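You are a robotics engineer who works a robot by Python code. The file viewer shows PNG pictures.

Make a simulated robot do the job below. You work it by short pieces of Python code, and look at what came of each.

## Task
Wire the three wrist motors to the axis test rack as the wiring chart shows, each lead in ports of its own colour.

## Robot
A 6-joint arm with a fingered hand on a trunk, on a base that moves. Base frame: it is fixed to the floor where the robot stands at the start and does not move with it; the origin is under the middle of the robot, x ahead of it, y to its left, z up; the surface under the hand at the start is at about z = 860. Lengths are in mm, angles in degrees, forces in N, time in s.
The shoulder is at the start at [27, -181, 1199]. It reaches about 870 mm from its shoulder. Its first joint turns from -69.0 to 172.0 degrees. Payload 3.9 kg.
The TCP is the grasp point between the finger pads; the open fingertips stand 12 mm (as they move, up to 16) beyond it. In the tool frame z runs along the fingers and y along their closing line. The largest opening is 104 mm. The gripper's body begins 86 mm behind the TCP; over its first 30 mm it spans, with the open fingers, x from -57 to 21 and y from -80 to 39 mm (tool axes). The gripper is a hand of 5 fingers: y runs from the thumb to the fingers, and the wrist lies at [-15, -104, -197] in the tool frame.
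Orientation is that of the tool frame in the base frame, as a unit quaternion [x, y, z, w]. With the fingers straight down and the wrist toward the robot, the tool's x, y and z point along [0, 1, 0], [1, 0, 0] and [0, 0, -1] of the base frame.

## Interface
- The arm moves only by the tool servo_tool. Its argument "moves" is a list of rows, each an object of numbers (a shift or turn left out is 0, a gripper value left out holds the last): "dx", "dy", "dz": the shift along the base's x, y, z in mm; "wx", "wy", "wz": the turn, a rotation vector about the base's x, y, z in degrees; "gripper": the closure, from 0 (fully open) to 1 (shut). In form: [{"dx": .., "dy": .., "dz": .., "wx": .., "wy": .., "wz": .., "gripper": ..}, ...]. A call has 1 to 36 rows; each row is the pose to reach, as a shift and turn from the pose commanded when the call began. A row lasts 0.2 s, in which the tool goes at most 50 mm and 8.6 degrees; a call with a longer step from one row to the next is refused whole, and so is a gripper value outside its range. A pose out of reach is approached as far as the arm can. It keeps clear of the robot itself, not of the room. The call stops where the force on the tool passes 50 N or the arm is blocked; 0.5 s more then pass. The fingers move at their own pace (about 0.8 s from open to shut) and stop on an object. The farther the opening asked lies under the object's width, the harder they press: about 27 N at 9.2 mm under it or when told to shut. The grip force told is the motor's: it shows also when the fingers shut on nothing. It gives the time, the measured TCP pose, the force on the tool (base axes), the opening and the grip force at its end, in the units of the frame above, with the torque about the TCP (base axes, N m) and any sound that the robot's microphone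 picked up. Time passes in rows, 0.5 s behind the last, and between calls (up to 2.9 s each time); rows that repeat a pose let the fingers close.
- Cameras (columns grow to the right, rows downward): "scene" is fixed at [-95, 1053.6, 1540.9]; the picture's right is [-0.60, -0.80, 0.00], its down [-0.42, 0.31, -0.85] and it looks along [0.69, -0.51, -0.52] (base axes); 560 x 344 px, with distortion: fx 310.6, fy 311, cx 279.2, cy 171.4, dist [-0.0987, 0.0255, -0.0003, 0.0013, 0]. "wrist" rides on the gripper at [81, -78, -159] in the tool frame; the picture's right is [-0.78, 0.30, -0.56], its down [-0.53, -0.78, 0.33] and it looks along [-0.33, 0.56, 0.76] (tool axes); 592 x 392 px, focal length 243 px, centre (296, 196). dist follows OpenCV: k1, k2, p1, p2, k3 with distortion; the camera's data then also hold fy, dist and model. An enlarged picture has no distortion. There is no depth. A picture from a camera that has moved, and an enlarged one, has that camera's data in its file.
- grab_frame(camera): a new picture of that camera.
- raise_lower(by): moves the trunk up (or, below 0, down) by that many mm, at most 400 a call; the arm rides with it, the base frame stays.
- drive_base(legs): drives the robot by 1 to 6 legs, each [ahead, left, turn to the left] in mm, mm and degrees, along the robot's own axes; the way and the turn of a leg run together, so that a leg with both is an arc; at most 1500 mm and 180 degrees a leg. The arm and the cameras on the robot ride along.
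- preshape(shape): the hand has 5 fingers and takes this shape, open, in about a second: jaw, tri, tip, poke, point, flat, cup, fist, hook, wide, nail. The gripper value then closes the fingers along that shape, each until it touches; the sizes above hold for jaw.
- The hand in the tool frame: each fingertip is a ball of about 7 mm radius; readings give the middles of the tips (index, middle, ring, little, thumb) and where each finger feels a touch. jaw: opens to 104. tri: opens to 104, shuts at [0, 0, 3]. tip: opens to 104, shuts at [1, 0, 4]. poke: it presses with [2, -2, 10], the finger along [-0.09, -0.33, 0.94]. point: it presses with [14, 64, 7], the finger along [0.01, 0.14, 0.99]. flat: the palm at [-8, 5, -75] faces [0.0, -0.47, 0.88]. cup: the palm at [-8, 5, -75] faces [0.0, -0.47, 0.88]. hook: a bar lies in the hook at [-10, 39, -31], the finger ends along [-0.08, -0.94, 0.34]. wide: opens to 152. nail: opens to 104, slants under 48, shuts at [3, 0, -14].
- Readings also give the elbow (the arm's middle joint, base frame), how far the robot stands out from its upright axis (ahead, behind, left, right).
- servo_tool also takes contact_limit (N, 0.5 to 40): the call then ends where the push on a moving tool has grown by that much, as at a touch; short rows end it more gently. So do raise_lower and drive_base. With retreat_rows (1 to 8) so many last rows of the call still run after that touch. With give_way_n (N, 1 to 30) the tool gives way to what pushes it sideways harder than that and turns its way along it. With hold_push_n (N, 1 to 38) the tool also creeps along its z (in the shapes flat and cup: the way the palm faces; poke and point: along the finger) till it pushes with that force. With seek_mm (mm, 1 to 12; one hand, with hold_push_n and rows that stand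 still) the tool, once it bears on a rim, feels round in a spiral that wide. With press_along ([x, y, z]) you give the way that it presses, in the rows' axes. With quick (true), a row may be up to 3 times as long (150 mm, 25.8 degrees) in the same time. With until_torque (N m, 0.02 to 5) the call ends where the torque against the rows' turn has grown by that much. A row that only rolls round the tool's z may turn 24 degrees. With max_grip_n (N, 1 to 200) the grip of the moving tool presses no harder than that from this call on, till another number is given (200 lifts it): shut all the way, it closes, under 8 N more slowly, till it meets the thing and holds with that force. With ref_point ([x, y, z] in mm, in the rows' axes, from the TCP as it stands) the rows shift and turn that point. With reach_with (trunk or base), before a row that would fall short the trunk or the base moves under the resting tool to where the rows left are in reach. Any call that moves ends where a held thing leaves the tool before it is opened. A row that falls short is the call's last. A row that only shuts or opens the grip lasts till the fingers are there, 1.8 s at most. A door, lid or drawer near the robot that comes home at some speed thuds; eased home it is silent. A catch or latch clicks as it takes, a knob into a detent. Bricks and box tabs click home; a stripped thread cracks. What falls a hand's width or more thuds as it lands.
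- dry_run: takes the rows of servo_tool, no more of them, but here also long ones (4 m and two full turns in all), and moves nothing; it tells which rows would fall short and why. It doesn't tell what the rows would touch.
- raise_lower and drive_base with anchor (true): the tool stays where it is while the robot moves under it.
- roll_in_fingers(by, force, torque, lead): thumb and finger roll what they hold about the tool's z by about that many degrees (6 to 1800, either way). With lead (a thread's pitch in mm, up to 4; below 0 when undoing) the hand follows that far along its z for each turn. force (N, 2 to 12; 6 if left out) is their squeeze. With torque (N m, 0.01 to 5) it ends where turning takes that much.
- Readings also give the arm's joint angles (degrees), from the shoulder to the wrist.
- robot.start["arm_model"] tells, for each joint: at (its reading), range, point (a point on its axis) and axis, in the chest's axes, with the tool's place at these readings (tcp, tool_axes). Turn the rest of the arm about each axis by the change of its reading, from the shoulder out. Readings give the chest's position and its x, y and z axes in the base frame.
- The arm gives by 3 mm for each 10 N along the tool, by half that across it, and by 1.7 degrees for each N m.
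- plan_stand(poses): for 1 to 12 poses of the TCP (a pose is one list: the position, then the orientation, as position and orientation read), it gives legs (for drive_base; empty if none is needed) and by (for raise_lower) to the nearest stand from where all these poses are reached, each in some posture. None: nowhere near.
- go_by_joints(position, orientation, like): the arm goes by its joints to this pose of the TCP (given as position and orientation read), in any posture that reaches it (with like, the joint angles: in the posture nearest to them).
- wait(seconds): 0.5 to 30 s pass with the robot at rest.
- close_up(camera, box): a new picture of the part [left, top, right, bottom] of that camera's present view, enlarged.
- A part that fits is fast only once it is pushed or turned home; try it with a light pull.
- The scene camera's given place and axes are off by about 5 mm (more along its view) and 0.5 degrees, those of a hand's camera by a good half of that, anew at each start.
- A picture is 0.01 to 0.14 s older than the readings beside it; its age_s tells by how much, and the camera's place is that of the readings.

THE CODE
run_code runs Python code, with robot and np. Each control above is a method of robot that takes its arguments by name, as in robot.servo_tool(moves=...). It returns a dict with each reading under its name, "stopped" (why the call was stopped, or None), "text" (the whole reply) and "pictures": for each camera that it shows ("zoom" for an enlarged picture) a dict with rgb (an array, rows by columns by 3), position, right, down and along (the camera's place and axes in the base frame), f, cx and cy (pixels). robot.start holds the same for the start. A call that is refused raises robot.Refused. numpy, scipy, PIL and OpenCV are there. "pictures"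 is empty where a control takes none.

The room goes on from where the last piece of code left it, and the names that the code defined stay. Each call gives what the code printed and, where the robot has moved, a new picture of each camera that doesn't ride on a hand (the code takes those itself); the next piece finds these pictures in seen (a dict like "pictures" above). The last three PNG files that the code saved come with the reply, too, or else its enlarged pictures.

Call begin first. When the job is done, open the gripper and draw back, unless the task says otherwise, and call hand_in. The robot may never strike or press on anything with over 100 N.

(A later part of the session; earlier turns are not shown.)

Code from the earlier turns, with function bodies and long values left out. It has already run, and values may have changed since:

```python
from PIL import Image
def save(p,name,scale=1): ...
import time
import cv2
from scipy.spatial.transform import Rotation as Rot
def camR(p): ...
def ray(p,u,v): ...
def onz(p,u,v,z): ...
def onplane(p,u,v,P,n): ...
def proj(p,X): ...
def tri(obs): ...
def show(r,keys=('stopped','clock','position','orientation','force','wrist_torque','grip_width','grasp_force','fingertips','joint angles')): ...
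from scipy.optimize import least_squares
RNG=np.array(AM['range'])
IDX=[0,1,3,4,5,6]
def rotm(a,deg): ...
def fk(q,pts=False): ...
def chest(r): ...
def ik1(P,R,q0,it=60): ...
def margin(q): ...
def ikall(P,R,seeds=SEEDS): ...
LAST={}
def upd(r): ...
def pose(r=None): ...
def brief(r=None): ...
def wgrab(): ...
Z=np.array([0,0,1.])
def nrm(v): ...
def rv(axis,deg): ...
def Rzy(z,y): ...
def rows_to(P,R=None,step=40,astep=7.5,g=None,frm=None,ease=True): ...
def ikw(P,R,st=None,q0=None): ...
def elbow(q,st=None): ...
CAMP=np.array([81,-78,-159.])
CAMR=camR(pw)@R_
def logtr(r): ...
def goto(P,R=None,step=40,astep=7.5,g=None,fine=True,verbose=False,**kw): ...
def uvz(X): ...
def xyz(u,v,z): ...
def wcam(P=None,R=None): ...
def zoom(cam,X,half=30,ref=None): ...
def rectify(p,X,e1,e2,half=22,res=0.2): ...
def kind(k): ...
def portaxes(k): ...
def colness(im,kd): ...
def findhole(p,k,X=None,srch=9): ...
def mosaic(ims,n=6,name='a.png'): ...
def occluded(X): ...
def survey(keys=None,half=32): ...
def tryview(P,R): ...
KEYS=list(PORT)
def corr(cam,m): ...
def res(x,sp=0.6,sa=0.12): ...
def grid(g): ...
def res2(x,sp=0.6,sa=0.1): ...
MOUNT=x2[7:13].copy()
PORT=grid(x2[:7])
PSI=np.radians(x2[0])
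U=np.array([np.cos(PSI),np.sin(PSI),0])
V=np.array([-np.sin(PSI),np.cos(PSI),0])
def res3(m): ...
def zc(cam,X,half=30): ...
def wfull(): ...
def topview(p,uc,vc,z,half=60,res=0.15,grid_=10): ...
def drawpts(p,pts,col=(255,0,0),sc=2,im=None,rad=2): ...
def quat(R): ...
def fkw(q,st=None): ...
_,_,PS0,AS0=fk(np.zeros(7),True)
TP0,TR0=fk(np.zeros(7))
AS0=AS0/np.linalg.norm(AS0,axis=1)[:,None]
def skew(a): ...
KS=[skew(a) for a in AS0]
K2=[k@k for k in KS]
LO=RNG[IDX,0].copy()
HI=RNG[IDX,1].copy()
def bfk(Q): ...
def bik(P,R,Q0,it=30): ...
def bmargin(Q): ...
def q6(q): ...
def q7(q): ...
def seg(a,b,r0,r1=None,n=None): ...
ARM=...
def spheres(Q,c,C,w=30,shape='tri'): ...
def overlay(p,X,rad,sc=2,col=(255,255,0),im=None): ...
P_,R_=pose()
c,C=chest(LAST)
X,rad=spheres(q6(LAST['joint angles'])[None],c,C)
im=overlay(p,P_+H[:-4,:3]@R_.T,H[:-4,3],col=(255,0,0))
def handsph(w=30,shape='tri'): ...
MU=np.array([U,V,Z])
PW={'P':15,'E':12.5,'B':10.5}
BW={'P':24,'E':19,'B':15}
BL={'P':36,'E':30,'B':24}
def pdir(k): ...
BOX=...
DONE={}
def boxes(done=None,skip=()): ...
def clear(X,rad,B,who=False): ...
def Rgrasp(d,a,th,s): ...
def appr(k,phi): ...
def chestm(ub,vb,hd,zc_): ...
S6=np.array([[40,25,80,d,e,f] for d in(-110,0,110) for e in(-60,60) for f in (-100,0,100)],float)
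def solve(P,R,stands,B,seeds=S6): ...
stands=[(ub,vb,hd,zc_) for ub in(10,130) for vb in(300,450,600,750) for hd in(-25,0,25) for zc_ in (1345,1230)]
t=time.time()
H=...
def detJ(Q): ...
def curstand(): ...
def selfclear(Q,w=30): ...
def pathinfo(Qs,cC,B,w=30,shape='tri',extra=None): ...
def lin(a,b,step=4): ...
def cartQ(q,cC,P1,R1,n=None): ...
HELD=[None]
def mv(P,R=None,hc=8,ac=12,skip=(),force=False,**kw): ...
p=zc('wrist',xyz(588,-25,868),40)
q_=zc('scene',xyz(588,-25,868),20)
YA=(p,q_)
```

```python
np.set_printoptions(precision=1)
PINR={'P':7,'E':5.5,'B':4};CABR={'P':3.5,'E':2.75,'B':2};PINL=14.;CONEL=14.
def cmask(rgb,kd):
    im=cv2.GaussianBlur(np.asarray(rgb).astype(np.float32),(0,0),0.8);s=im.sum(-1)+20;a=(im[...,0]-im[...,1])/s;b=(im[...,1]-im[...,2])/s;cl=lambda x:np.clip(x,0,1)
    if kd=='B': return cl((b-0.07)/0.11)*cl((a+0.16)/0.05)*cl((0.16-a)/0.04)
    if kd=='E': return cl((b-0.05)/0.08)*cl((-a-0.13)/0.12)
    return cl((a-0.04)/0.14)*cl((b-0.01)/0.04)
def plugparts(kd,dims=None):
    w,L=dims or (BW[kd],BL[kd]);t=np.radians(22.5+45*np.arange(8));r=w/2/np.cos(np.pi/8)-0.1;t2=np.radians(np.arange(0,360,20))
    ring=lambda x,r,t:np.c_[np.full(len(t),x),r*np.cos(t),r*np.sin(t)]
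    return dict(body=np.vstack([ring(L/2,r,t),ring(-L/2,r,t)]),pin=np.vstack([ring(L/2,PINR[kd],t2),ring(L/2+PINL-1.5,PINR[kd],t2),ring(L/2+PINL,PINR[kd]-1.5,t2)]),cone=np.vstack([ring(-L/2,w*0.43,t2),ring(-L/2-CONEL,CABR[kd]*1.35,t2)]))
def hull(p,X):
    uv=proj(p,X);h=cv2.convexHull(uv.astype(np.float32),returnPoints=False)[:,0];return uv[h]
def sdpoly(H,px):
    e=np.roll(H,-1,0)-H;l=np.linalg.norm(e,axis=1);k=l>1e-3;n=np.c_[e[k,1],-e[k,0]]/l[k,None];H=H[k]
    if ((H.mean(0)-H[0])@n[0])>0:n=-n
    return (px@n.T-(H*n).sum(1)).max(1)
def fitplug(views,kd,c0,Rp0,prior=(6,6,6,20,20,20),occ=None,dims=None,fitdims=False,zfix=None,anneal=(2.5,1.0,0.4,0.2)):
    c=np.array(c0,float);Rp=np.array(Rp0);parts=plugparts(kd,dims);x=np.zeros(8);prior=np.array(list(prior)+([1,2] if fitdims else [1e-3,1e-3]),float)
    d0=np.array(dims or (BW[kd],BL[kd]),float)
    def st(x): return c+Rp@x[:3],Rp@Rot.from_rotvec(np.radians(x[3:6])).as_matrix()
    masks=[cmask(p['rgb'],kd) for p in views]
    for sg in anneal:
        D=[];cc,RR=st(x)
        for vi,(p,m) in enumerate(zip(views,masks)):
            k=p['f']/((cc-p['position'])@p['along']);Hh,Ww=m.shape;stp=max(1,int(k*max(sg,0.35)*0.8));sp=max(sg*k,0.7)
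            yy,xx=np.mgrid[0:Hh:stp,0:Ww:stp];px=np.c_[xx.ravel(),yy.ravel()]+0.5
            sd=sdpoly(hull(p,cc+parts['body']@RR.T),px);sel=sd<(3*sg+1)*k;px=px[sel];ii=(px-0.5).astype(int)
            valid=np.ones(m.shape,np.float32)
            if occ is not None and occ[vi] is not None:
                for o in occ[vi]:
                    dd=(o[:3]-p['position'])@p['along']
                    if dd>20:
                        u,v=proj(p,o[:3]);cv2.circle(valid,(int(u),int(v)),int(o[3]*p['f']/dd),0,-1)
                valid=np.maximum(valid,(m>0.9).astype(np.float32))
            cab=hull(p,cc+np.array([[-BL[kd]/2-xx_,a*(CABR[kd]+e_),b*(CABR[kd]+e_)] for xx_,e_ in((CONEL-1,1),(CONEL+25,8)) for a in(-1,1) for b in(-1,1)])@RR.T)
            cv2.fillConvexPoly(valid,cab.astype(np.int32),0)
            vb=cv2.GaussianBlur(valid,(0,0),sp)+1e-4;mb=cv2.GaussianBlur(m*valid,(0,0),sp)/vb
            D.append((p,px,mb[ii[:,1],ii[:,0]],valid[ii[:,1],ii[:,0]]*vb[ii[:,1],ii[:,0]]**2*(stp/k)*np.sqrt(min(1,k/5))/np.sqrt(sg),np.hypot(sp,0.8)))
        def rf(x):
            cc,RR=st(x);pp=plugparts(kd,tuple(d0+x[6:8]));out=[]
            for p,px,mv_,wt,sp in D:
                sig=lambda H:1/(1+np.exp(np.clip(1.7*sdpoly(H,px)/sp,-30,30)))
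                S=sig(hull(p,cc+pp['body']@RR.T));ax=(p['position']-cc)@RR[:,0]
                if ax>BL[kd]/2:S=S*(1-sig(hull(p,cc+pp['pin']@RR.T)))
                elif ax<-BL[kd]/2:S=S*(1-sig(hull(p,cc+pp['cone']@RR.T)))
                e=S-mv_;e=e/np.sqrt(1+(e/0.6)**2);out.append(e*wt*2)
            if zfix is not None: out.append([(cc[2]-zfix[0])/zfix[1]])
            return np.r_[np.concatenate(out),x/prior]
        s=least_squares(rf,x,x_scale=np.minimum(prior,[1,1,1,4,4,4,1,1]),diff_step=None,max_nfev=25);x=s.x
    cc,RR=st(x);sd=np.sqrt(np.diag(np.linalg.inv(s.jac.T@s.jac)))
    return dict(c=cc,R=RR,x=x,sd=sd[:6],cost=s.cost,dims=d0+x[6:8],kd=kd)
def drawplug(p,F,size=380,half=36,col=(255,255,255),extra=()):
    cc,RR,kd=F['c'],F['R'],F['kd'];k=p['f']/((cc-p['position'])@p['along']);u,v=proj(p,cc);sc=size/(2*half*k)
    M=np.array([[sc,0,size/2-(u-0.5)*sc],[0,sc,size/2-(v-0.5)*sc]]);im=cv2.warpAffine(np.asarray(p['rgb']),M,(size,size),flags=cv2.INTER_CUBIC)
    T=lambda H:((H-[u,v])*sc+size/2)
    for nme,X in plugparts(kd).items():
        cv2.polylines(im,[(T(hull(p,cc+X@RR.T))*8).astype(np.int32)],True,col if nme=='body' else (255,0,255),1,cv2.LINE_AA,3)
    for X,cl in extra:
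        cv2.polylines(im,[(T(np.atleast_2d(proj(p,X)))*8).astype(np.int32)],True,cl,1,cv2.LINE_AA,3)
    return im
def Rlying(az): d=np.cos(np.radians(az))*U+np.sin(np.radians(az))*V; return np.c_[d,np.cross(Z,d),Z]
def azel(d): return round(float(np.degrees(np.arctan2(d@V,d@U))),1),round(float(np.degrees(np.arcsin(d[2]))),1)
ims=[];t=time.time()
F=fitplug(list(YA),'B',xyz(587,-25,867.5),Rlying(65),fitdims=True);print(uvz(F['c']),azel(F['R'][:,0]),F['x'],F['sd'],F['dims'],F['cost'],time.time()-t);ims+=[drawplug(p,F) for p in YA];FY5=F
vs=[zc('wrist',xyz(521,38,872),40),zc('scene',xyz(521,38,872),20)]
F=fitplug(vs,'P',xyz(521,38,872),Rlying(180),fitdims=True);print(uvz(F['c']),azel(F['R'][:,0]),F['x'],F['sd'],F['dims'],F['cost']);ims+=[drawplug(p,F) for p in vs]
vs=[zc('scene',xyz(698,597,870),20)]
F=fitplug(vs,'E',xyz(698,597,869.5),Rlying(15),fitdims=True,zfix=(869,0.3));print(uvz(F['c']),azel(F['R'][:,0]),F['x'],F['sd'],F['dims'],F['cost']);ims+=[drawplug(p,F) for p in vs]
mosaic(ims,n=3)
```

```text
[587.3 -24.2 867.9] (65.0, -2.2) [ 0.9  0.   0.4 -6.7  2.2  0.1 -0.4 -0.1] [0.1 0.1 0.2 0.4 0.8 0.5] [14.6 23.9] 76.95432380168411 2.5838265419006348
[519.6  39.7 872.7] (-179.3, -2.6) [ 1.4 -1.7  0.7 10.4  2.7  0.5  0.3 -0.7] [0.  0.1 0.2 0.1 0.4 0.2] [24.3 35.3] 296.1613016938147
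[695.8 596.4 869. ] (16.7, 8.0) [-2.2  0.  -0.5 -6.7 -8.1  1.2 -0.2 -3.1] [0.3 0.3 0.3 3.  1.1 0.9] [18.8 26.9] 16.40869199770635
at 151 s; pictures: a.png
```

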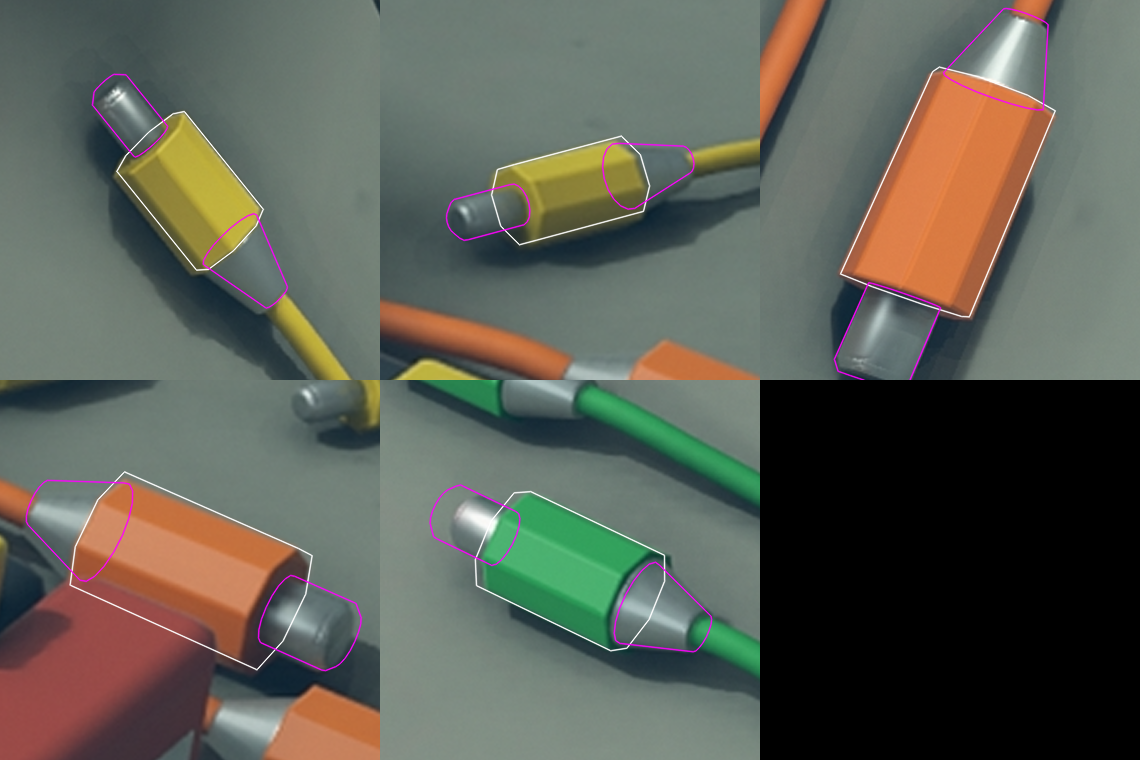

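```python
BL['E']=28
GP=np.array([0,0,3.5])
STANDS=[(ub,vb,hd,zc_) for ub in(10,70,125) for vb in range(50,801,75) for hd in(-30,-15,0,15,30) for zc_ in (1340,1270,1200)]
def ins_pose(k,th,s,phi,back=None,gap=0):
    d=pdir(k);R=Rgrasp(d,appr(k,phi),th,s);back=BL[kind(k)]/2+1 if back is None else back
    return PORT[k]-d*(back+gap)-R@GP,R
def pick_pose(F,th,s,off=-1,dz=1.0,roll=0):
    d=F['R'][:,0].copy();d[2]=0;d=nrm(d);R=Rgrasp(d,rv(d,roll)@(-Z),th,s);G=F['c']+d*off;G[2]=F.get('z0',860)+BW[F['kd']]/2+dz
    return G-R@GP,R
def solve2(P,R,dP,stands,B,mg=8,cl=15):
    sol=[x for x in solve(P,R,stands,B) if x[2]>mg and x[3]>cl]
    if not sol: return []
    cs=np.array([chestm(*x[0])[0] for x in sol]);Cs=np.array([chestm(*x[0])[1] for x in sol]);Q=np.array([x[1] for x in sol])
    Q2,e=bik(np.einsum('nji,nj->ni',Cs,P+dP-cs),Cs.transpose(0,2,1)@R,Q,20)
    d1,s1=detJ(Q);d2,s2=detJ(Q2);X,rad=spheres(Q2,cs,Cs);c2=clear(X,rad,B);sc=np.minimum(selfclear(Q),selfclear(Q2))
    return [dict(st=x[0],q=Q[i],q2=Q2[i],mg=min(x[2],bmargin(Q2[i])),cl=min(x[3],c2[i]),sv=min(s1[i],s2[i]),det=np.sign(d1[i]),sc=sc[i]) for i,x in enumerate(sol) if e[i]<0.5 and d1[i]*d2[i]>0 and bmargin(Q2[i])>mg and c2[i]>cl and np.abs(Q2[i]-Q[i]).max()<45 and sc[i]>10]
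def qual(x): return min(x['mg']/25,x['cl']/50,x['sv']/0.15,x['sc']/40,1)
def handclear(P,R,w,B,shape='tip'):
    H=handsph(w,shape);return clear(P+H[:,:3]@R.T,H[:,3],B,True)
def plan(F,k,ths=(40,),ss=(1,-1),phis=(-90,-45,0,45,90),stands=None,top=3,rolls=(0,),done=None):
    stands=stands or STANDS;B=boxes(done);Bi=boxes(done,skip=(k,));out=[];kd=F['kd']
    for s in ss:
     for th in ths:
      A=[]
      for roll in rolls:
        P,R=pick_pose(F,th,s,roll=roll);hc=handclear(P,R,BW[kd]+20,boxes(done,skip=('table',)))
        H=handsph(BW[kd]+20,'tip');low=((P+H[:,:3]@R.T)[:,2]-H[:,3]-860)[[i for i in range(len(H)) if H[i,2]<-5]].min()
        a=solve2(P,R,Z*90,stands,B) if hc[0]>3 and low>1 else [];A+=[dict(x,roll=roll) for x in a]
        print('s',s,'th',th,'roll',roll,'pick clear',hc,'low %.0f'%low,len(a))
      if not A: continue
      for phi in phis:
        P2,R2=ins_pose(k,th,s,phi);hc2=handclear(P2,R2,BW[kd]+14,Bi)
        if hc2[0]<5: continue
        Bq=solve2(P2,R2,-pdir(k)*60,stands,B);by={};res=[]
        for b in Bq: by.setdefault(b['st'],[]).append(b)
        for a in A:
            for b in by.get(a['st'],[]):
                dq=np.abs(a['q2']-b['q2']);res.append((min(qual(a),qual(b))+0.2*(qual(a)+qual(b))-dq.max()/300-0.3*(a['det']!=b['det']),s,th,phi,hc2,a,b))
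        res.sort(key=lambda x:-x[0]);out+=res[:1]
    out.sort(key=lambda x:-x[0])
    for i,(sc,s,th,phi,hc2,a,b) in enumerate(out[:top]):
        print(i,'%.2f'%sc,'s',s,'th',th,'phi',phi,'roll',a['roll'],hc2,a['st'],a['q'].round(),b['q'].round(),'mg %.0f %.0f cl %.0f %.0f sv %.2f %.2f'%(a['mg'],b['mg'],a['cl'],b['cl'],a['sv'],b['sv']),a['det'],b['det'])
    return out
t=time.time();PLN=plan(FY5,'B2',ths=(40,50),top=10);print(time.time()-t)
```

```text
s 1 th 40 roll 0 pick clear (138.6, 'plate', 8) low 4 111
s 1 th 50 roll 0 pick clear (138.6, 'plate', 8) low -7 0
s -1 th 40 roll 0 pick clear (139.2, 'plate', 0) low 7 45
s -1 th 50 roll 0 pick clear (139.0, 'plate', 0) low 5 57
0 0.90 s 1 th 40 phi 90 roll 0 (17.9, 'E2', 10) (10, 350, 0, 1200) [ 18.  39.  94.  52. -56.  40.] [ 65.  -2.  46.  39. -71. 131.] mg 42 21 cl 75 48 sv 0.30 0.19 -1.0 -1.0
1 0.72 s 1 th 40 phi 45 roll 0 (17.5, 'E2', 10) (10, 500, 0, 1200) [ 32.  49.  62.  75. -58.  11.] [ 71.   0.  39.   1. -76. 117.] mg 40 17 cl 76 70 sv 0.20 0.19 -1.0 -1.0
2 0.60 s -1 th 50 phi 0 roll 0 (12.1, 'E2', 31) (10, 125, 30, 1200) [ 13.  56.  58. -68.  99.  11.] [  54.   17.   60. -144.   57.   90.] mg 16 16 cl 54 53 sv 0.16 0.33 1.0 1.0
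3 0.42 s -1 th 40 phi -45 roll 0 (15.2, 'E1', 30) (10, 200, 30, 1200) [  11.   69.   74.  120.  -99. -149.] [ 70.  -1.  41. -16. -81. -87.] mg 16 18 cl 96 62 sv 0.11 0.21 -1.0 -1.0
4 0.39 s 1 th 40 phi 0 roll 0 (23.0, 'rack', 0) (10, 500, 0, 1200) [ 32.  49.  62.  75. -58.  11.] [ 68.  -2.  48. 140.  77. -78.] mg 40 21 cl 76 66 sv 0.20 0.20 -1.0 1.0
5 0.14 s -1 th 50 phi -45 roll 0 (21.9, 'E2', 10) (10, 125, 30, 1200) [  10.   65.   81.  124.  -89. -150.] [ 71.  -7.  36. -22. -71. -87.] mg 22 11 cl 78 74 sv 0.14 0.19 -1.0 -1.0
9.539539575576782
at 151 s; pictures: none, as the robot has not moved
```

```python
def shp(): return 'tri' if LAST['shape']=='tri' else 'tip'
def qnow(): return q6(LAST['joint angles'])
def standclear(st0,st1,q,n=12):
    B=boxes();m=[1e9,1e9]
    for s in np.linspace(0,1,n):
        I=pathinfo(np.array(q)[None],chestm(*(np.array(st0)+(np.array(st1)-st0)*s)),B,LAST['grip_width'],shp(),HELD[0]);m=[min(m[0],I['arm'][0]),min(m[1],I['hand'][0])]
    return m
def drive(ub,vb,hd,anchor=False,minc=25):
    st=curstand();assert ub<=150 and vb<=820
    if not anchor:
        m=standclear(st,(ub,vb,hd,st[3]),qnow())
        if min(m)<minc: raise RuntimeError('drive clearance %s'%m)
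    for it in range(3):
        st=curstand();d=rv(Z,-st[2])@np.array([ub-st[0],vb-st[1],0]);dh=hd-st[2]
        if np.hypot(d[0],d[1])<12 and abs(dh)<2: break
        # a leg with a turn is an arc: convert the chord
        t=np.radians(dh);k=1 if abs(t)<1e-4 else (t/2)/np.sin(t/2);e=rv(Z,-dh/2)@d*k
        legs=[[float(e[0]),float(e[1]),float(dh)]]
        if abs(dh)>8 and np.hypot(d[0],d[1])>150:
            e=rv(Z,-dh)@d;legs=[[0,0,float(dh)],[float(e[0]),float(e[1]),0]] if st[0]<ub else [[float(d[0]),float(d[1]),0],[0,0,float(dh)]]
            if not anchor:
                mid=(st[0],st[1],hd,st[3]) if st[0]<ub else (ub,vb,st[2],st[3])
                m=min(standclear(st,mid,qnow())+standclear(mid,(ub,vb,hd,st[3]),qnow()))
                if m<minc: raise RuntimeError('drive clearance2 %s'%m)
        r=upd(robot.drive_base(legs=legs,**({'anchor':True} if anchor else {})))
        if r['stopped']: print('drive stopped',r['stopped']);break
    print('stand',np.array(curstand()))
def trunk(zc_,anchor=False,minc=25):
    st=curstand();by=zc_-st[3]
    if abs(by)<8:return
    if not anchor and by<0:
        P,R=pose();cC=chestm(st[0],st[1],st[2],zc_);Qs=cartQ(qnow(),cC,P+Z*by,R)
        I=pathinfo((Qs[-1] if Qs is not None else qnow())[None],cC,boxes(),LAST['grip_width'],shp(),HELD[0])
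        if min(I['arm'][0],I['hand'][0])<minc: raise RuntimeError('trunk clearance %s %s'%(I['arm'],I['hand']))
    r=upd(robot.raise_lower(by=float(by),**({'anchor':True} if anchor else {})))
    if r['stopped']: print('trunk stopped',r['stopped'])
def pathcost(Qs,cC,B,extra_cost=None,want=45):
    I=pathinfo(Qs,cC,B,LAST['grip_width'],shp(),HELD[0]);n=len(Qs)
    s=np.r_[0,np.cumsum(np.linalg.norm(np.diff(I['P'],axis=0),axis=1))];L=s[-1]
    wh=np.minimum(want,np.minimum(I['hand'][0]+0.3*s,I['hand'][-1]+0.3*(L-s))-3)
    bad=max(0,(wh-I['hand']).max())+max(0,min(35,I['arm'][0]-3,I['arm'][-1]-3)-I['arm'].min())+max(0,min(25,I['self'][0]-3,I['self'][-1]-3)-I['self'].min())
    flips=int((np.diff(np.sign(I['det']))!=0).sum())
    c=bad*30+L+np.abs(np.diff(Qs,axis=0)).max(1).sum()*1.5+flips*120+(extra_cost(I) if extra_cost else 0)
    return c,bad,I
def jplan(q0,q1,cC,extra_cost=None,ntry=120,seed=0,want=45):
    B=boxes();rs=np.random.RandomState(seed)
    def full(v):
        w=[q0]+list(v)+[q1];return np.vstack([lin(a,b,5)[(1 if i else 0):] for i,(a,b) in enumerate(zip(w,w[1:]))])
    best=(pathcost(full([]),cC,B,extra_cost,want),[])
    if best[0][1]==0 and extra_cost is None: return full([]),best[0]
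    v=[q0+(q1-q0)/3,q0+(q1-q0)*2/3];best=(best[0],v)
    for i in range(ntry):
        sg=rs.choice([4,10,25]);dv=rs.randn(6)*sg*[0.7,0.7,0.8,1.3,1,1];m=rs.randint(3)
        v=[np.clip(x+dv*(m==2 or m==j),LO+5,HI-5) for j,x in enumerate(best[1])];c=pathcost(full(v),cC,B,extra_cost,want)
        if c[0]<best[0][0]:best=(c,v)
    return full(best[1]),best[0]
def runQ(Qs,step=35,astep=7,svmin=0.07,**kw):
    d,sv=detJ(Qs);good=sv>svmin;n=len(Qs);i=0
    while i<n-1:
        j=i
        while j<n-1 and good[j+1] and good[j] and d[j+1]*d[j]>0: j+=1
        if j>i:
            I=pathinfo(Qs[i:j+1],chest(LAST),boxes());p0,R0_=pose();pts=[];pp,RR=p0,R0_
            for P,R in zip(I['P'][1:],I['R'][1:]):
                w=Rot.from_matrix(R@RR.T).as_rotvec();m=int(max(np.linalg.norm(P-pp)/8,np.degrees(np.linalg.norm(w))/1.5))+1
                pts+=[(pp+(P-pp)*s,Rot.from_rotvec(w*s).as_matrix()@RR) for s in np.arange(1,m+1)/m];pp,RR=P,R
            keep=[];a=(p0,R0_)
            for ii,b in enumerate(pts):
                if ii==len(pts)-1 or np.linalg.norm(b[0]-a[0])>step-8 or np.degrees(Rot.from_matrix(b[1]@a[1].T).magnitude())>astep-1.5: keep.append(b);a=b
            for c0 in range(0,len(keep),20):
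                ch=keep[c0:c0+20];rows=[dict(zip(('dx','dy','dz','wx','wy','wz'),[float(x) for x in np.r_[P-p0,np.degrees(Rot.from_matrix(R@R0_.T).as_rotvec())]])) for P,R in ch]
                r=upd(robot.servo_tool(moves=rows+rows[-1:],**kw));p0,R0_=ch[-1]
                if r['stopped'] or np.linalg.norm(pose()[0]-p0)>15: brief();raise RuntimeError('path ended early')
            i=j
        else:
            j=i+1
            while j<n-1 and not(sv[j]>svmin+0.02) : j+=1
            while True:
                I=pathinfo(lin(Qs[i],Qs[j]),chest(LAST),boxes(),LAST['grip_width'],shp(),HELD[0])
                if j-i<=8 or min(I['hand'].min(),I['arm'].min())>20: break
                j-=1
            P,R=fkw(q7(Qs[j]));r=upd(robot.go_by_joints(position=P.tolist(),orientation=quat(R),like=q7(Qs[j]).tolist()));i=j
            if r['stopped']: brief();raise RuntimeError('joint move stopped')
        if np.abs(qnow()-Qs[i]).max()>22: brief();print(Qs[i]);raise RuntimeError('off posture')
def jmove(P,R,qlike,extra_cost=None,go=True,want=45,ntry=120,**kw):
    cC=chest(LAST);c,C=cC;Q,e=bik((C.T@(P-c))[None],(C.T@R)[None],np.array(qlike,float)[None],40)
    if e[0]>1: raise RuntimeError('no ik')
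    Qs,(cost,bad,I)=jplan(qnow(),Q[0],cC,extra_cost,ntry,want=want);Y=I['P']@MU.T
    print('path n',len(Qs),'bad %.0f'%bad,'hand %.0f arm %.0f self %.0f sv %.2f'%(I['hand'].min(),I['arm'].min(),I['self'].min(),I['sv'].min()),'uvz',Y.min(0).round(),Y.max(0).round(),'q',Q[0].round())
    if not go: return Qs,I
    if bad>12: raise RuntimeError('no clear path')
    runQ(Qs,**kw);goto(P,R)
def grip(w,n=2,**kw): return upd(robot.servo_tool(moves=[{'gripper':float(np.clip(1-w/104,0,1))}]*n,**kw))
upd(robot.preshape(shape='tip'));grip(36)
_,s_,th,phi,_,a,b=PLN[0];P,R=pick_pose(FY5,th,s_)
drive(*a['st'][:3]);trunk(1270)
jmove(P+Z*200,R,a['q2']);trunk(1200);logtr(LAST);mv(P+Z*70,R);brief();print(curstand())
p=wfull();save(p,'a.png',2)
```

```text
stand [   6.6  351.2   -0.4 1336.1]
path n 11 bad 0 hand 201 arm 231 self 142 sv 0.28 uvz [ 566. -121. 1071.] [ 586.  -27. 1089.] q [ 28.  43. 100.  54. -72.  48.]
([-303.0, 155.0], array([  -7. ,   -6.1, 1198.2]), array([0.2, 3.8, 0.1])) [618.0, 291.0, 285.0, 501.0]
stop: None | pos [583.2, 77.9, 938.0] F [0.7, -0.1, 0.7] T [-0.01, -0.02, 0.01] w 35.5 gf 0.1 q [22.1, 43.3, 0.0, 100.2, 53.3, -63.8, 46.1]
(np.float64(6.6465790006017365), np.float64(351.1816524073955), np.float64(-0.408693742036931), 1198.4)
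at 163 s; pictures: scene, a.png
```

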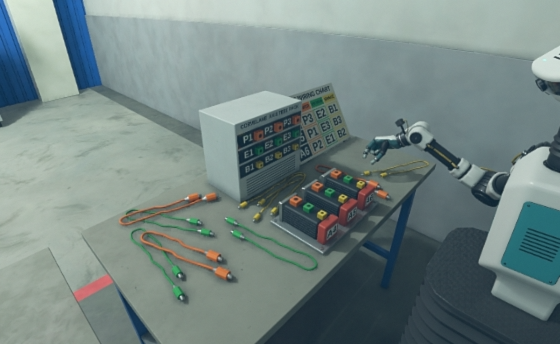

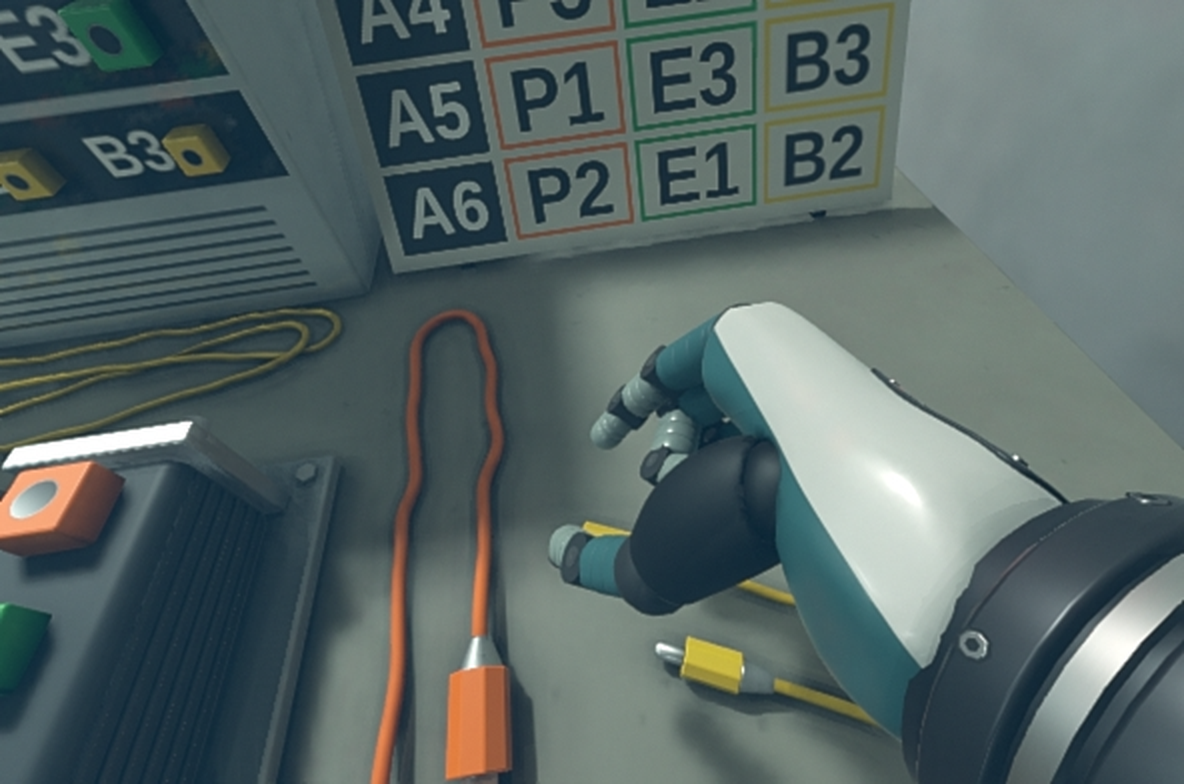

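```python
def tips(): 
    P,R=pose();return P+np.array(LAST['fingertips'])@R.T
def occ_now():
    P,R=pose();H=handsph(LAST['grip_width'],shp())[:-4];T=np.array(LAST['fingertips']);H=H.copy();H[:,3]+=1.5
    return np.c_[P+H[:,:3]@R.T,H[:,3]]
def circ(p,X,r):
    n=nrm(X-p['position']);a=nrm(np.cross(n,[0.1,0.2,1]));b=np.cross(n,a);t=np.radians(np.arange(0,360,15));return X+r*(np.cos(t)[:,None]*a+np.sin(t)[:,None]*b)
def tipex(p): 
    T=tips();return [(circ(p,T[i],7),(0,255,255)) for i in ((0,4) if shp()=='tip' else (0,1,4))]
mv(P+Z*20,R,skip=('table',));upd(robot.wait(seconds=0.5));brief();print(LAST['fingertips'],uvz(P))
vs=[zc('wrist',FY5['c']+Z*8,50),zc('scene',FY5['c']+Z*10,18)]
F=fitplug(vs[:1],'B',FY5['c'],Rlying(65),occ=[occ_now()],zfix=(867.7,0.3),prior=(6,6,6,10,2,10));print(uvz(F['c']),azel(F['R'][:,0]),F['x'],F['sd'])
mosaic([drawplug(p,F,600,45,extra=tipex(p)) for p in vs])
```

```text
stop: None | pos [578.8, 76.0, 891.4] F [0.1, -0.5, 0.3] T [0.02, 0.0, 0.03] w 35.5 gf 0.1 q [18.6, 41.0, 0.0, 97.2, 52.3, -58.9, 42.4]
[[-0.2, 25.2, 4.1], [-8.2, -4.0, -47.2], [-25.6, -6.6, -54.9], [-36.1, -8.2, -61.2], [-0.3, -26.2, 3.3]] [585.9 -27.2 871.2]
[589.1 -24.4 867.8] (65.0, 0.3) [ 0.6 -1.7 -0.1 -0.6 -0.3  0.   0.  -0. ] [0.1 0.1 0.3 4.2 0.8 0.4]
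at 165 s; pictures: scene, a.png
```

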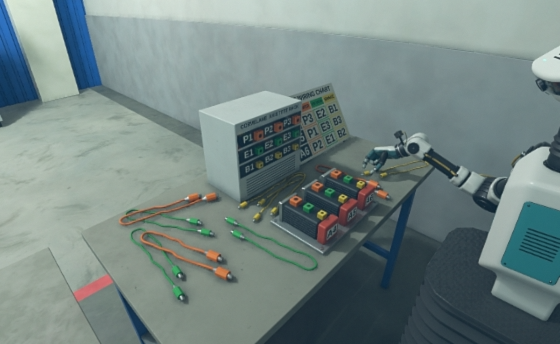

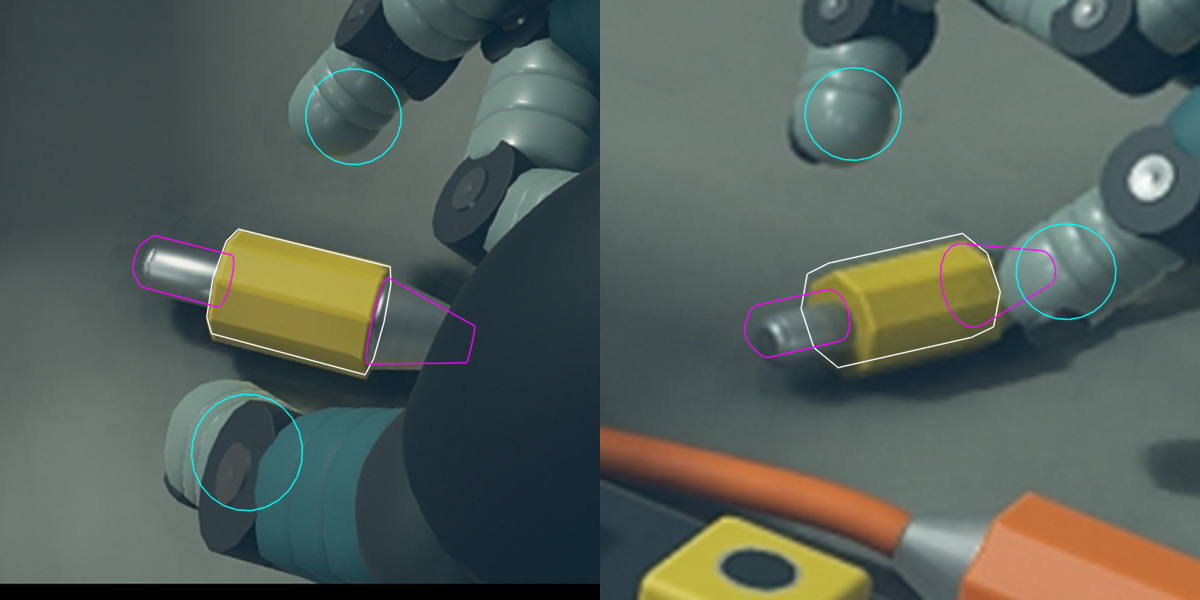

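```python
CAMP=np.array([81.4,-78.8,-158.7])
def camtool(p):
    # tool pose implied by the (uncorrected) camera pose of a corrected wrist picture
    Rn=camR(p);Rc=Rot.from_rotvec(np.radians(MOUNT[3:6])).as_matrix()@Rn;pos=p['position']-Rc.T@MOUNT[:3]
    R=Rot.from_matrix(Rc.T@CAMR).as_matrix();return pos-R@CAMP,R
def rel(d,w=(0,0,0),step=8,astep=3,hold=1,g=None,**kw):
    d=np.array(d,float);w=np.array(w,float);n=int(max(1,np.ceil(np.linalg.norm(d)/step),np.ceil(np.linalg.norm(w)/astep)))
    rows=[dict(zip(('dx','dy','dz','wx','wy','wz'),[float(x) for x in np.r_[d,w]*k/n])) for k in range(1,n+1)]
    if g is not None:
        for r_ in rows:r_['gripper']=g
    return upd(robot.servo_tool(moves=rows+rows[-1:]*hold,**kw))
def wdiff(R1,R0_): return np.degrees(Rot.from_matrix(R1@R0_.T).as_rotvec())
Pc,Rc=camtool(vs[0]);print(Pc-pose()[0],wdiff(Rc,pose()[1]))
P,R=pick_pose(F,40,1);d=P-Pc;print(uvz(d),wdiff(R,Rc))
rel([d[0],d[1],d[2]+10],wdiff(R,Rc));r=rel([0,0,-10],step=3,contact_limit=3);brief()
r=upd(robot.servo_tool(moves=[{'gripper':1}]*3));print(r['text'])
r=rel([0,0,40],hold=2);brief();print(r['fingertips'])
def inhand(kd,c_t,R_t,scene=True,prior=(4,4,4,15,20,20),half=None,size=500):
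    P,R=pose();X=P+R@c_t;vs=[zc('wrist',X,half or {'B':45,'E':50,'P':58}[kd])];Pc,Rc=camtool(vs[0])
    if scene: vs.append(zc('scene',X,18))
    o=occ_now();F=fitplug(vs,kd,Pc+Rc@c_t,Rc@R_t,occ=[o]*len(vs),prior=prior)
    F['ct']=Rc.T@(F['c']-Pc);F['Rt']=Rc.T@F['R'];dt=F['Rt'][:,0]
    print('in hand c',F['ct'],'theta %.1f side %.1f'%(np.degrees(np.arctan2(dt[2],abs(dt[0]))),np.degrees(np.arcsin(dt[1]))),'dx',F['x'][:6],'sd',F['sd'],'cost %.0f'%F['cost'])
    F['ims']=[drawplug(p,F,size,40,extra=tipex(p)) for p in vs];return F
c_t=R.T@(F['c']-P);R_t=R.T@F['R'];print(c_t)
G=inhand('B',c_t,R_t);mosaic(G['ims'])
```

```text
[0.  0.3 0.6] [0.  0.  0.1]
[  4.5   0.2 -20.8] [-0.1 -0.1 -0. ]
stop: None | pos [585.7, 77.1, 872.3] F [0.4, -0.2, 2.2] T [-0.01, 0.08, 0.03] w 35.5 gf 0.1 q [19.4, 38.2, 0.0, 93.8, 51.3, -57.8, 39.3]
clock: 167.6
position: [585.6, 77.0, 872.4]
orientation: [0.744, 0.574, 0.271, -0.208]
force: [0.2, -0.4, 4.2]
mean force: [-0.04, -0.17, 2.87]
wrist_torque: [-0.01, -0.02, 0.0]
grip_width: 11.9
grasp_force: 3.8
shape: tip
fingertips: [[-0.4, 14.0, 4.9], [-8.2, -4.0, -47.2], [-25.6, -6.6, -54.9], [-36.1, -8.2, -61.2], [0.7, -14.2, 3.0]]
touch: [[-4.1, 13.6, 10.4], -, -, -, [-3.8, -12.4, 8.1]]
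joint angles: [19.3, 38.3, 0.0, 93.8, 51.4, -57.6, 39.3]
elbow: [137.2, -12.1, 952.7]
joints allow a turn about the tool's z of: [100.0, -80.0]
trunk travel left (down, up): [-303.0, 155.0]
robot x, y, heading: [-55.7, 346.8, 9.8]
stands out: [614.0, 291.0, 285.0, 499.0]
chest position: [-62.6, 341.2, 1197.5]
chest axes: [[0.9831, 0.1712, -0.0651], [-0.1714, 0.9852, 0.0032], [0.0646, 0.008, 0.9979]]
stop: None | pos [586.0, 76.8, 911.3] F [-0.3, -0.4, -0.6] T [-0.02, 0.01, 0.04] w 11.8 gf 12.8 q [20.9, 41.2, 0.0, 97.4, 52.6, -61.0, 43.3]
[[1.1, 12.7, 4.4], [-8.9, -2.2, -59.6], [-24.9, -4.6, -65.1], [-37.5, -6.5, -69.8], [0.8, -12.8, 2.2]]
[0.3 0.  4.7]
in hand c [-2.1  1.4  5.6] theta 38.1 side -2.3 dx [-1.3 -1.4 -2.3 -8.9 -1.8  2.1] sd [0.1 0.1 0.1 2.2 0.8 0.5] cost 55
at 169 s; pictures: scene, a.png
```

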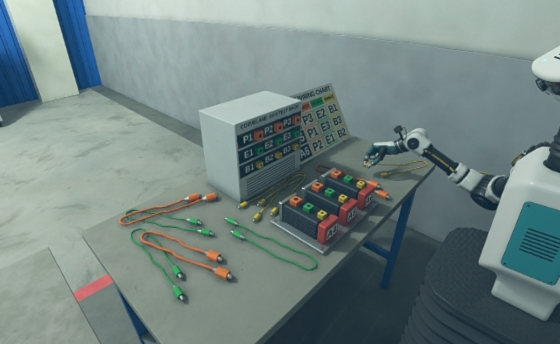

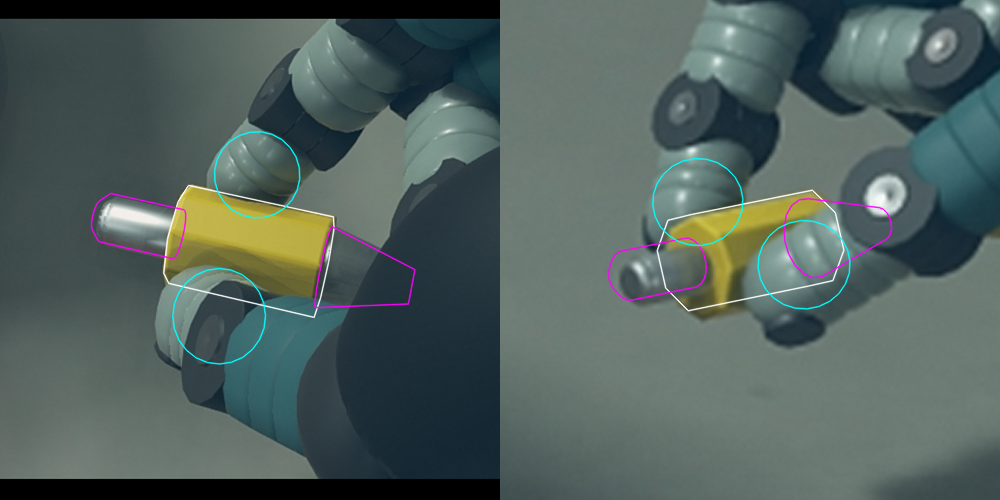

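```python
upd(robot.wait(seconds=1.5));brief()
rel([0,0,130],step=20,hold=3);brief();print(LAST['fingertips']);print([l for l in LAST['text'].split('\n') if l.startswith('touch')])
G=inhand('B',G['ct'],G['Rt']);mosaic(G['ims'])
p=zc('scene',pose()[0]-Z*70-V*70,50);save(p,'b.png',2)
```

```text
stop: None | pos [586.0, 77.0, 911.1] F [-0.1, -0.2, -0.6] T [0.0, -0.05, -0.02] w 11.8 gf 12.3 q [20.9, 41.2, 0.0, 97.4, 52.6, -61.0, 43.3]
stop: None | pos [585.1, 79.9, 1039.3] F [0.9, 0.2, -0.6] T [-0.02, -0.01, -0.01] w 12.0 gf 12.1 q [32.9, 46.8, 0.0, 104.0, 56.4, -75.6, 52.1]
[[1.1, 12.7, 4.4], [-8.9, -2.2, -59.6], [-24.7, -3.4, -65.9], [-37.5, -6.5, -69.8], [2.1, -13.2, 2.0]]
['touch: [[0.5, 8.1, 3.7], -, -, -, [2.7, -8.0, 2.2]]']
in hand c [-1.   1.   4.3] theta 38.2 side 1.5 dx [  0.1   0.2   1.8 -12.4   1.1  -3.6] sd [0.1 0.1 0.1 1.6 0.7 0.4] cost 87
at 173 s; pictures: scene, a.png, b.png
```

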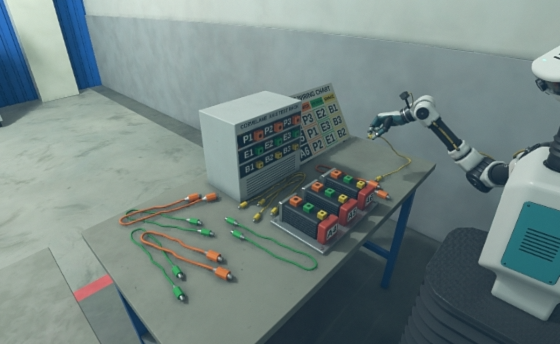

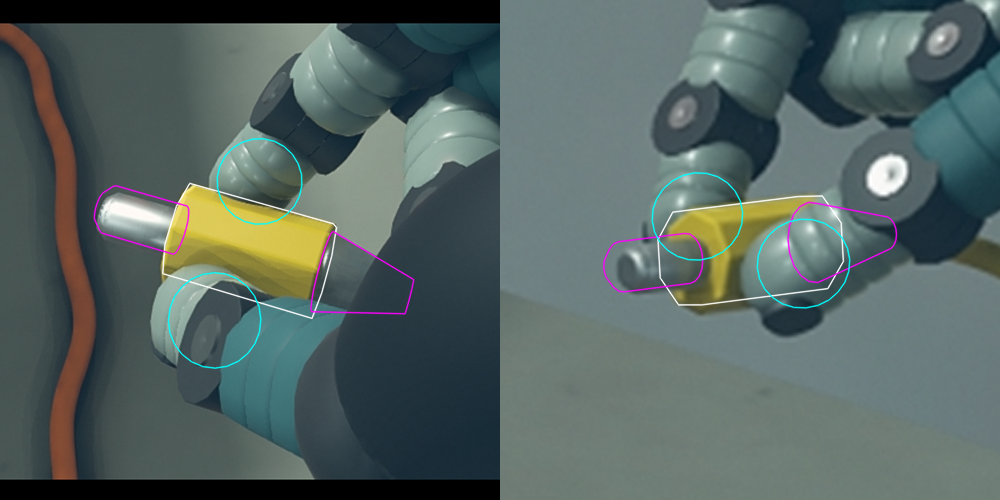

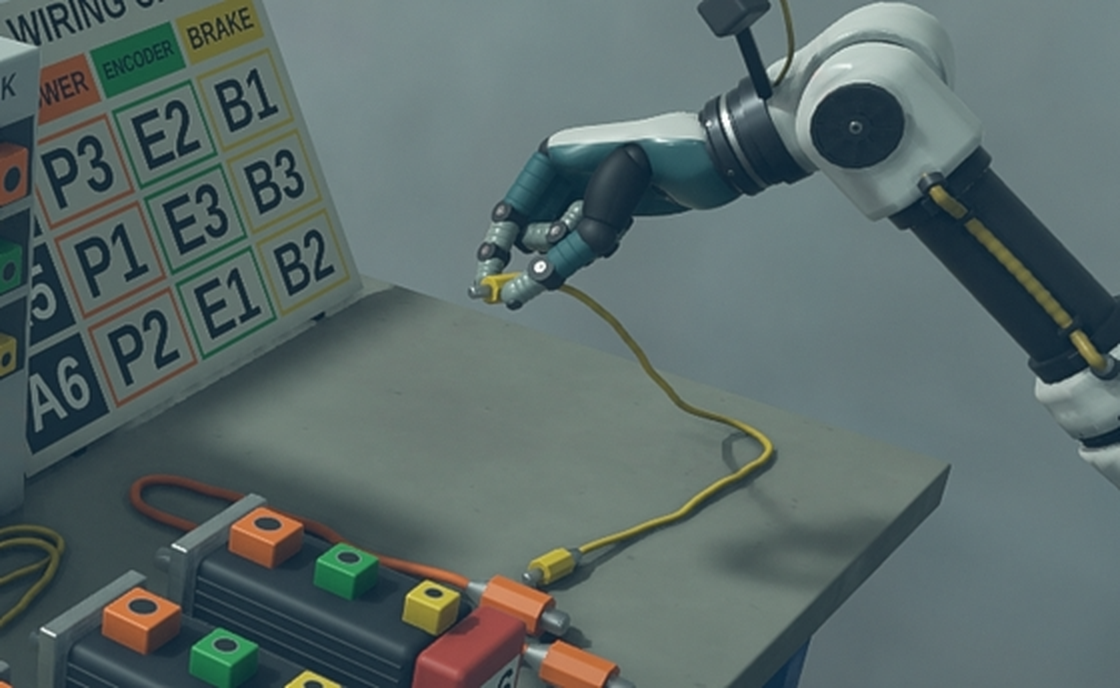

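```python
def heldsph(G):
    kd=G['kd'];return np.array([np.r_[G['ct']+G['Rt'][:,0]*x,r_] for x,r_ in ((BL[kd]/2+9,PINR[kd]),(BL[kd]/2-5,BW[kd]/2),(-BL[kd]/2+5,BW[kd]/2))])
def target(k,G,phi,gap):
    # tool pose that puts the held plug on the port's axis with its pin tip 'gap' before the face
    dt=G['Rt'][:,0];s=np.sign(dt[0]);th=np.degrees(np.arctan2(dt[2],abs(dt[0])));d=pdir(k)
    R=Rgrasp(d,appr(k,phi),th,s);a=R@dt;ax=np.cross(a,d)
    if np.linalg.norm(ax)>1e-6:R=rv(ax,np.degrees(np.arcsin(np.linalg.norm(ax))))@R
    return PORT[k]-d*(gap+PINL+BL[G['kd']]/2)-R@G['ct'],R
PINL=13.
def portex(k):
    e1,e2=portaxes(k);h=PW[kind(k)];t=np.radians(np.arange(0,360,15));r_=PINR[kind(k)]+0.6
    return [(PORT[k]+r_*(np.cos(t)[:,None]*e1+np.sin(t)[:,None]*e2),(255,0,0)),(PORT[k]+np.array([a*e1+b*e2 for a,b in((h,h),(h,-h),(-h,-h),(-h,h))]),(255,0,0))]
HELD[0]=heldsph(G)
P,R=target('B2',G,90,45)
jmove(P,R,b['q2'],step=25,astep=6)
P,R=target('B2',G,90,15);mv(P,R,skip=('B2',));brief()
def look(k,G,scene=True,size=520,half=42,prior=(3,3,3,10,12,12)):
    P,R=pose();X=P+R@(G['ct']+G['Rt'][:,0]*12);vs=[zc('wrist',X,{'B':52,'E':56,'P':62}[G['kd']])];Pc,Rc=camtool(vs[0])
    if scene: vs.append(zc('scene',X,18))
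    return vs,Pc,Rc
vs,Pc,Rc=look('B2',G);F=dict(G,c=Pc+Rc@G['ct'],R=Rc@G['Rt'])
mosaic([drawplug(p,F,600,50,extra=portex('B2')) for p in vs]);save(wfull(),'b.png',2)
```

```text
path n 20 bad 0 hand 10 arm 48 self 65 sv 0.27 uvz [588. -23. 987.] [ 736.  273. 1060.] q [ 52.  -2.  72.  38. -81. 136.]
stop: None | pos [705.3, 402.6, 987.8] F [0.9, -0.3, 0.2] T [0.0, -0.02, -0.02] w 11.0 gf 11.9 q [58.1, -1.1, 0.0, 60.1, 39.2, -77.3, 132.0]
at 181 s; pictures: scene, a.png, b.png
```

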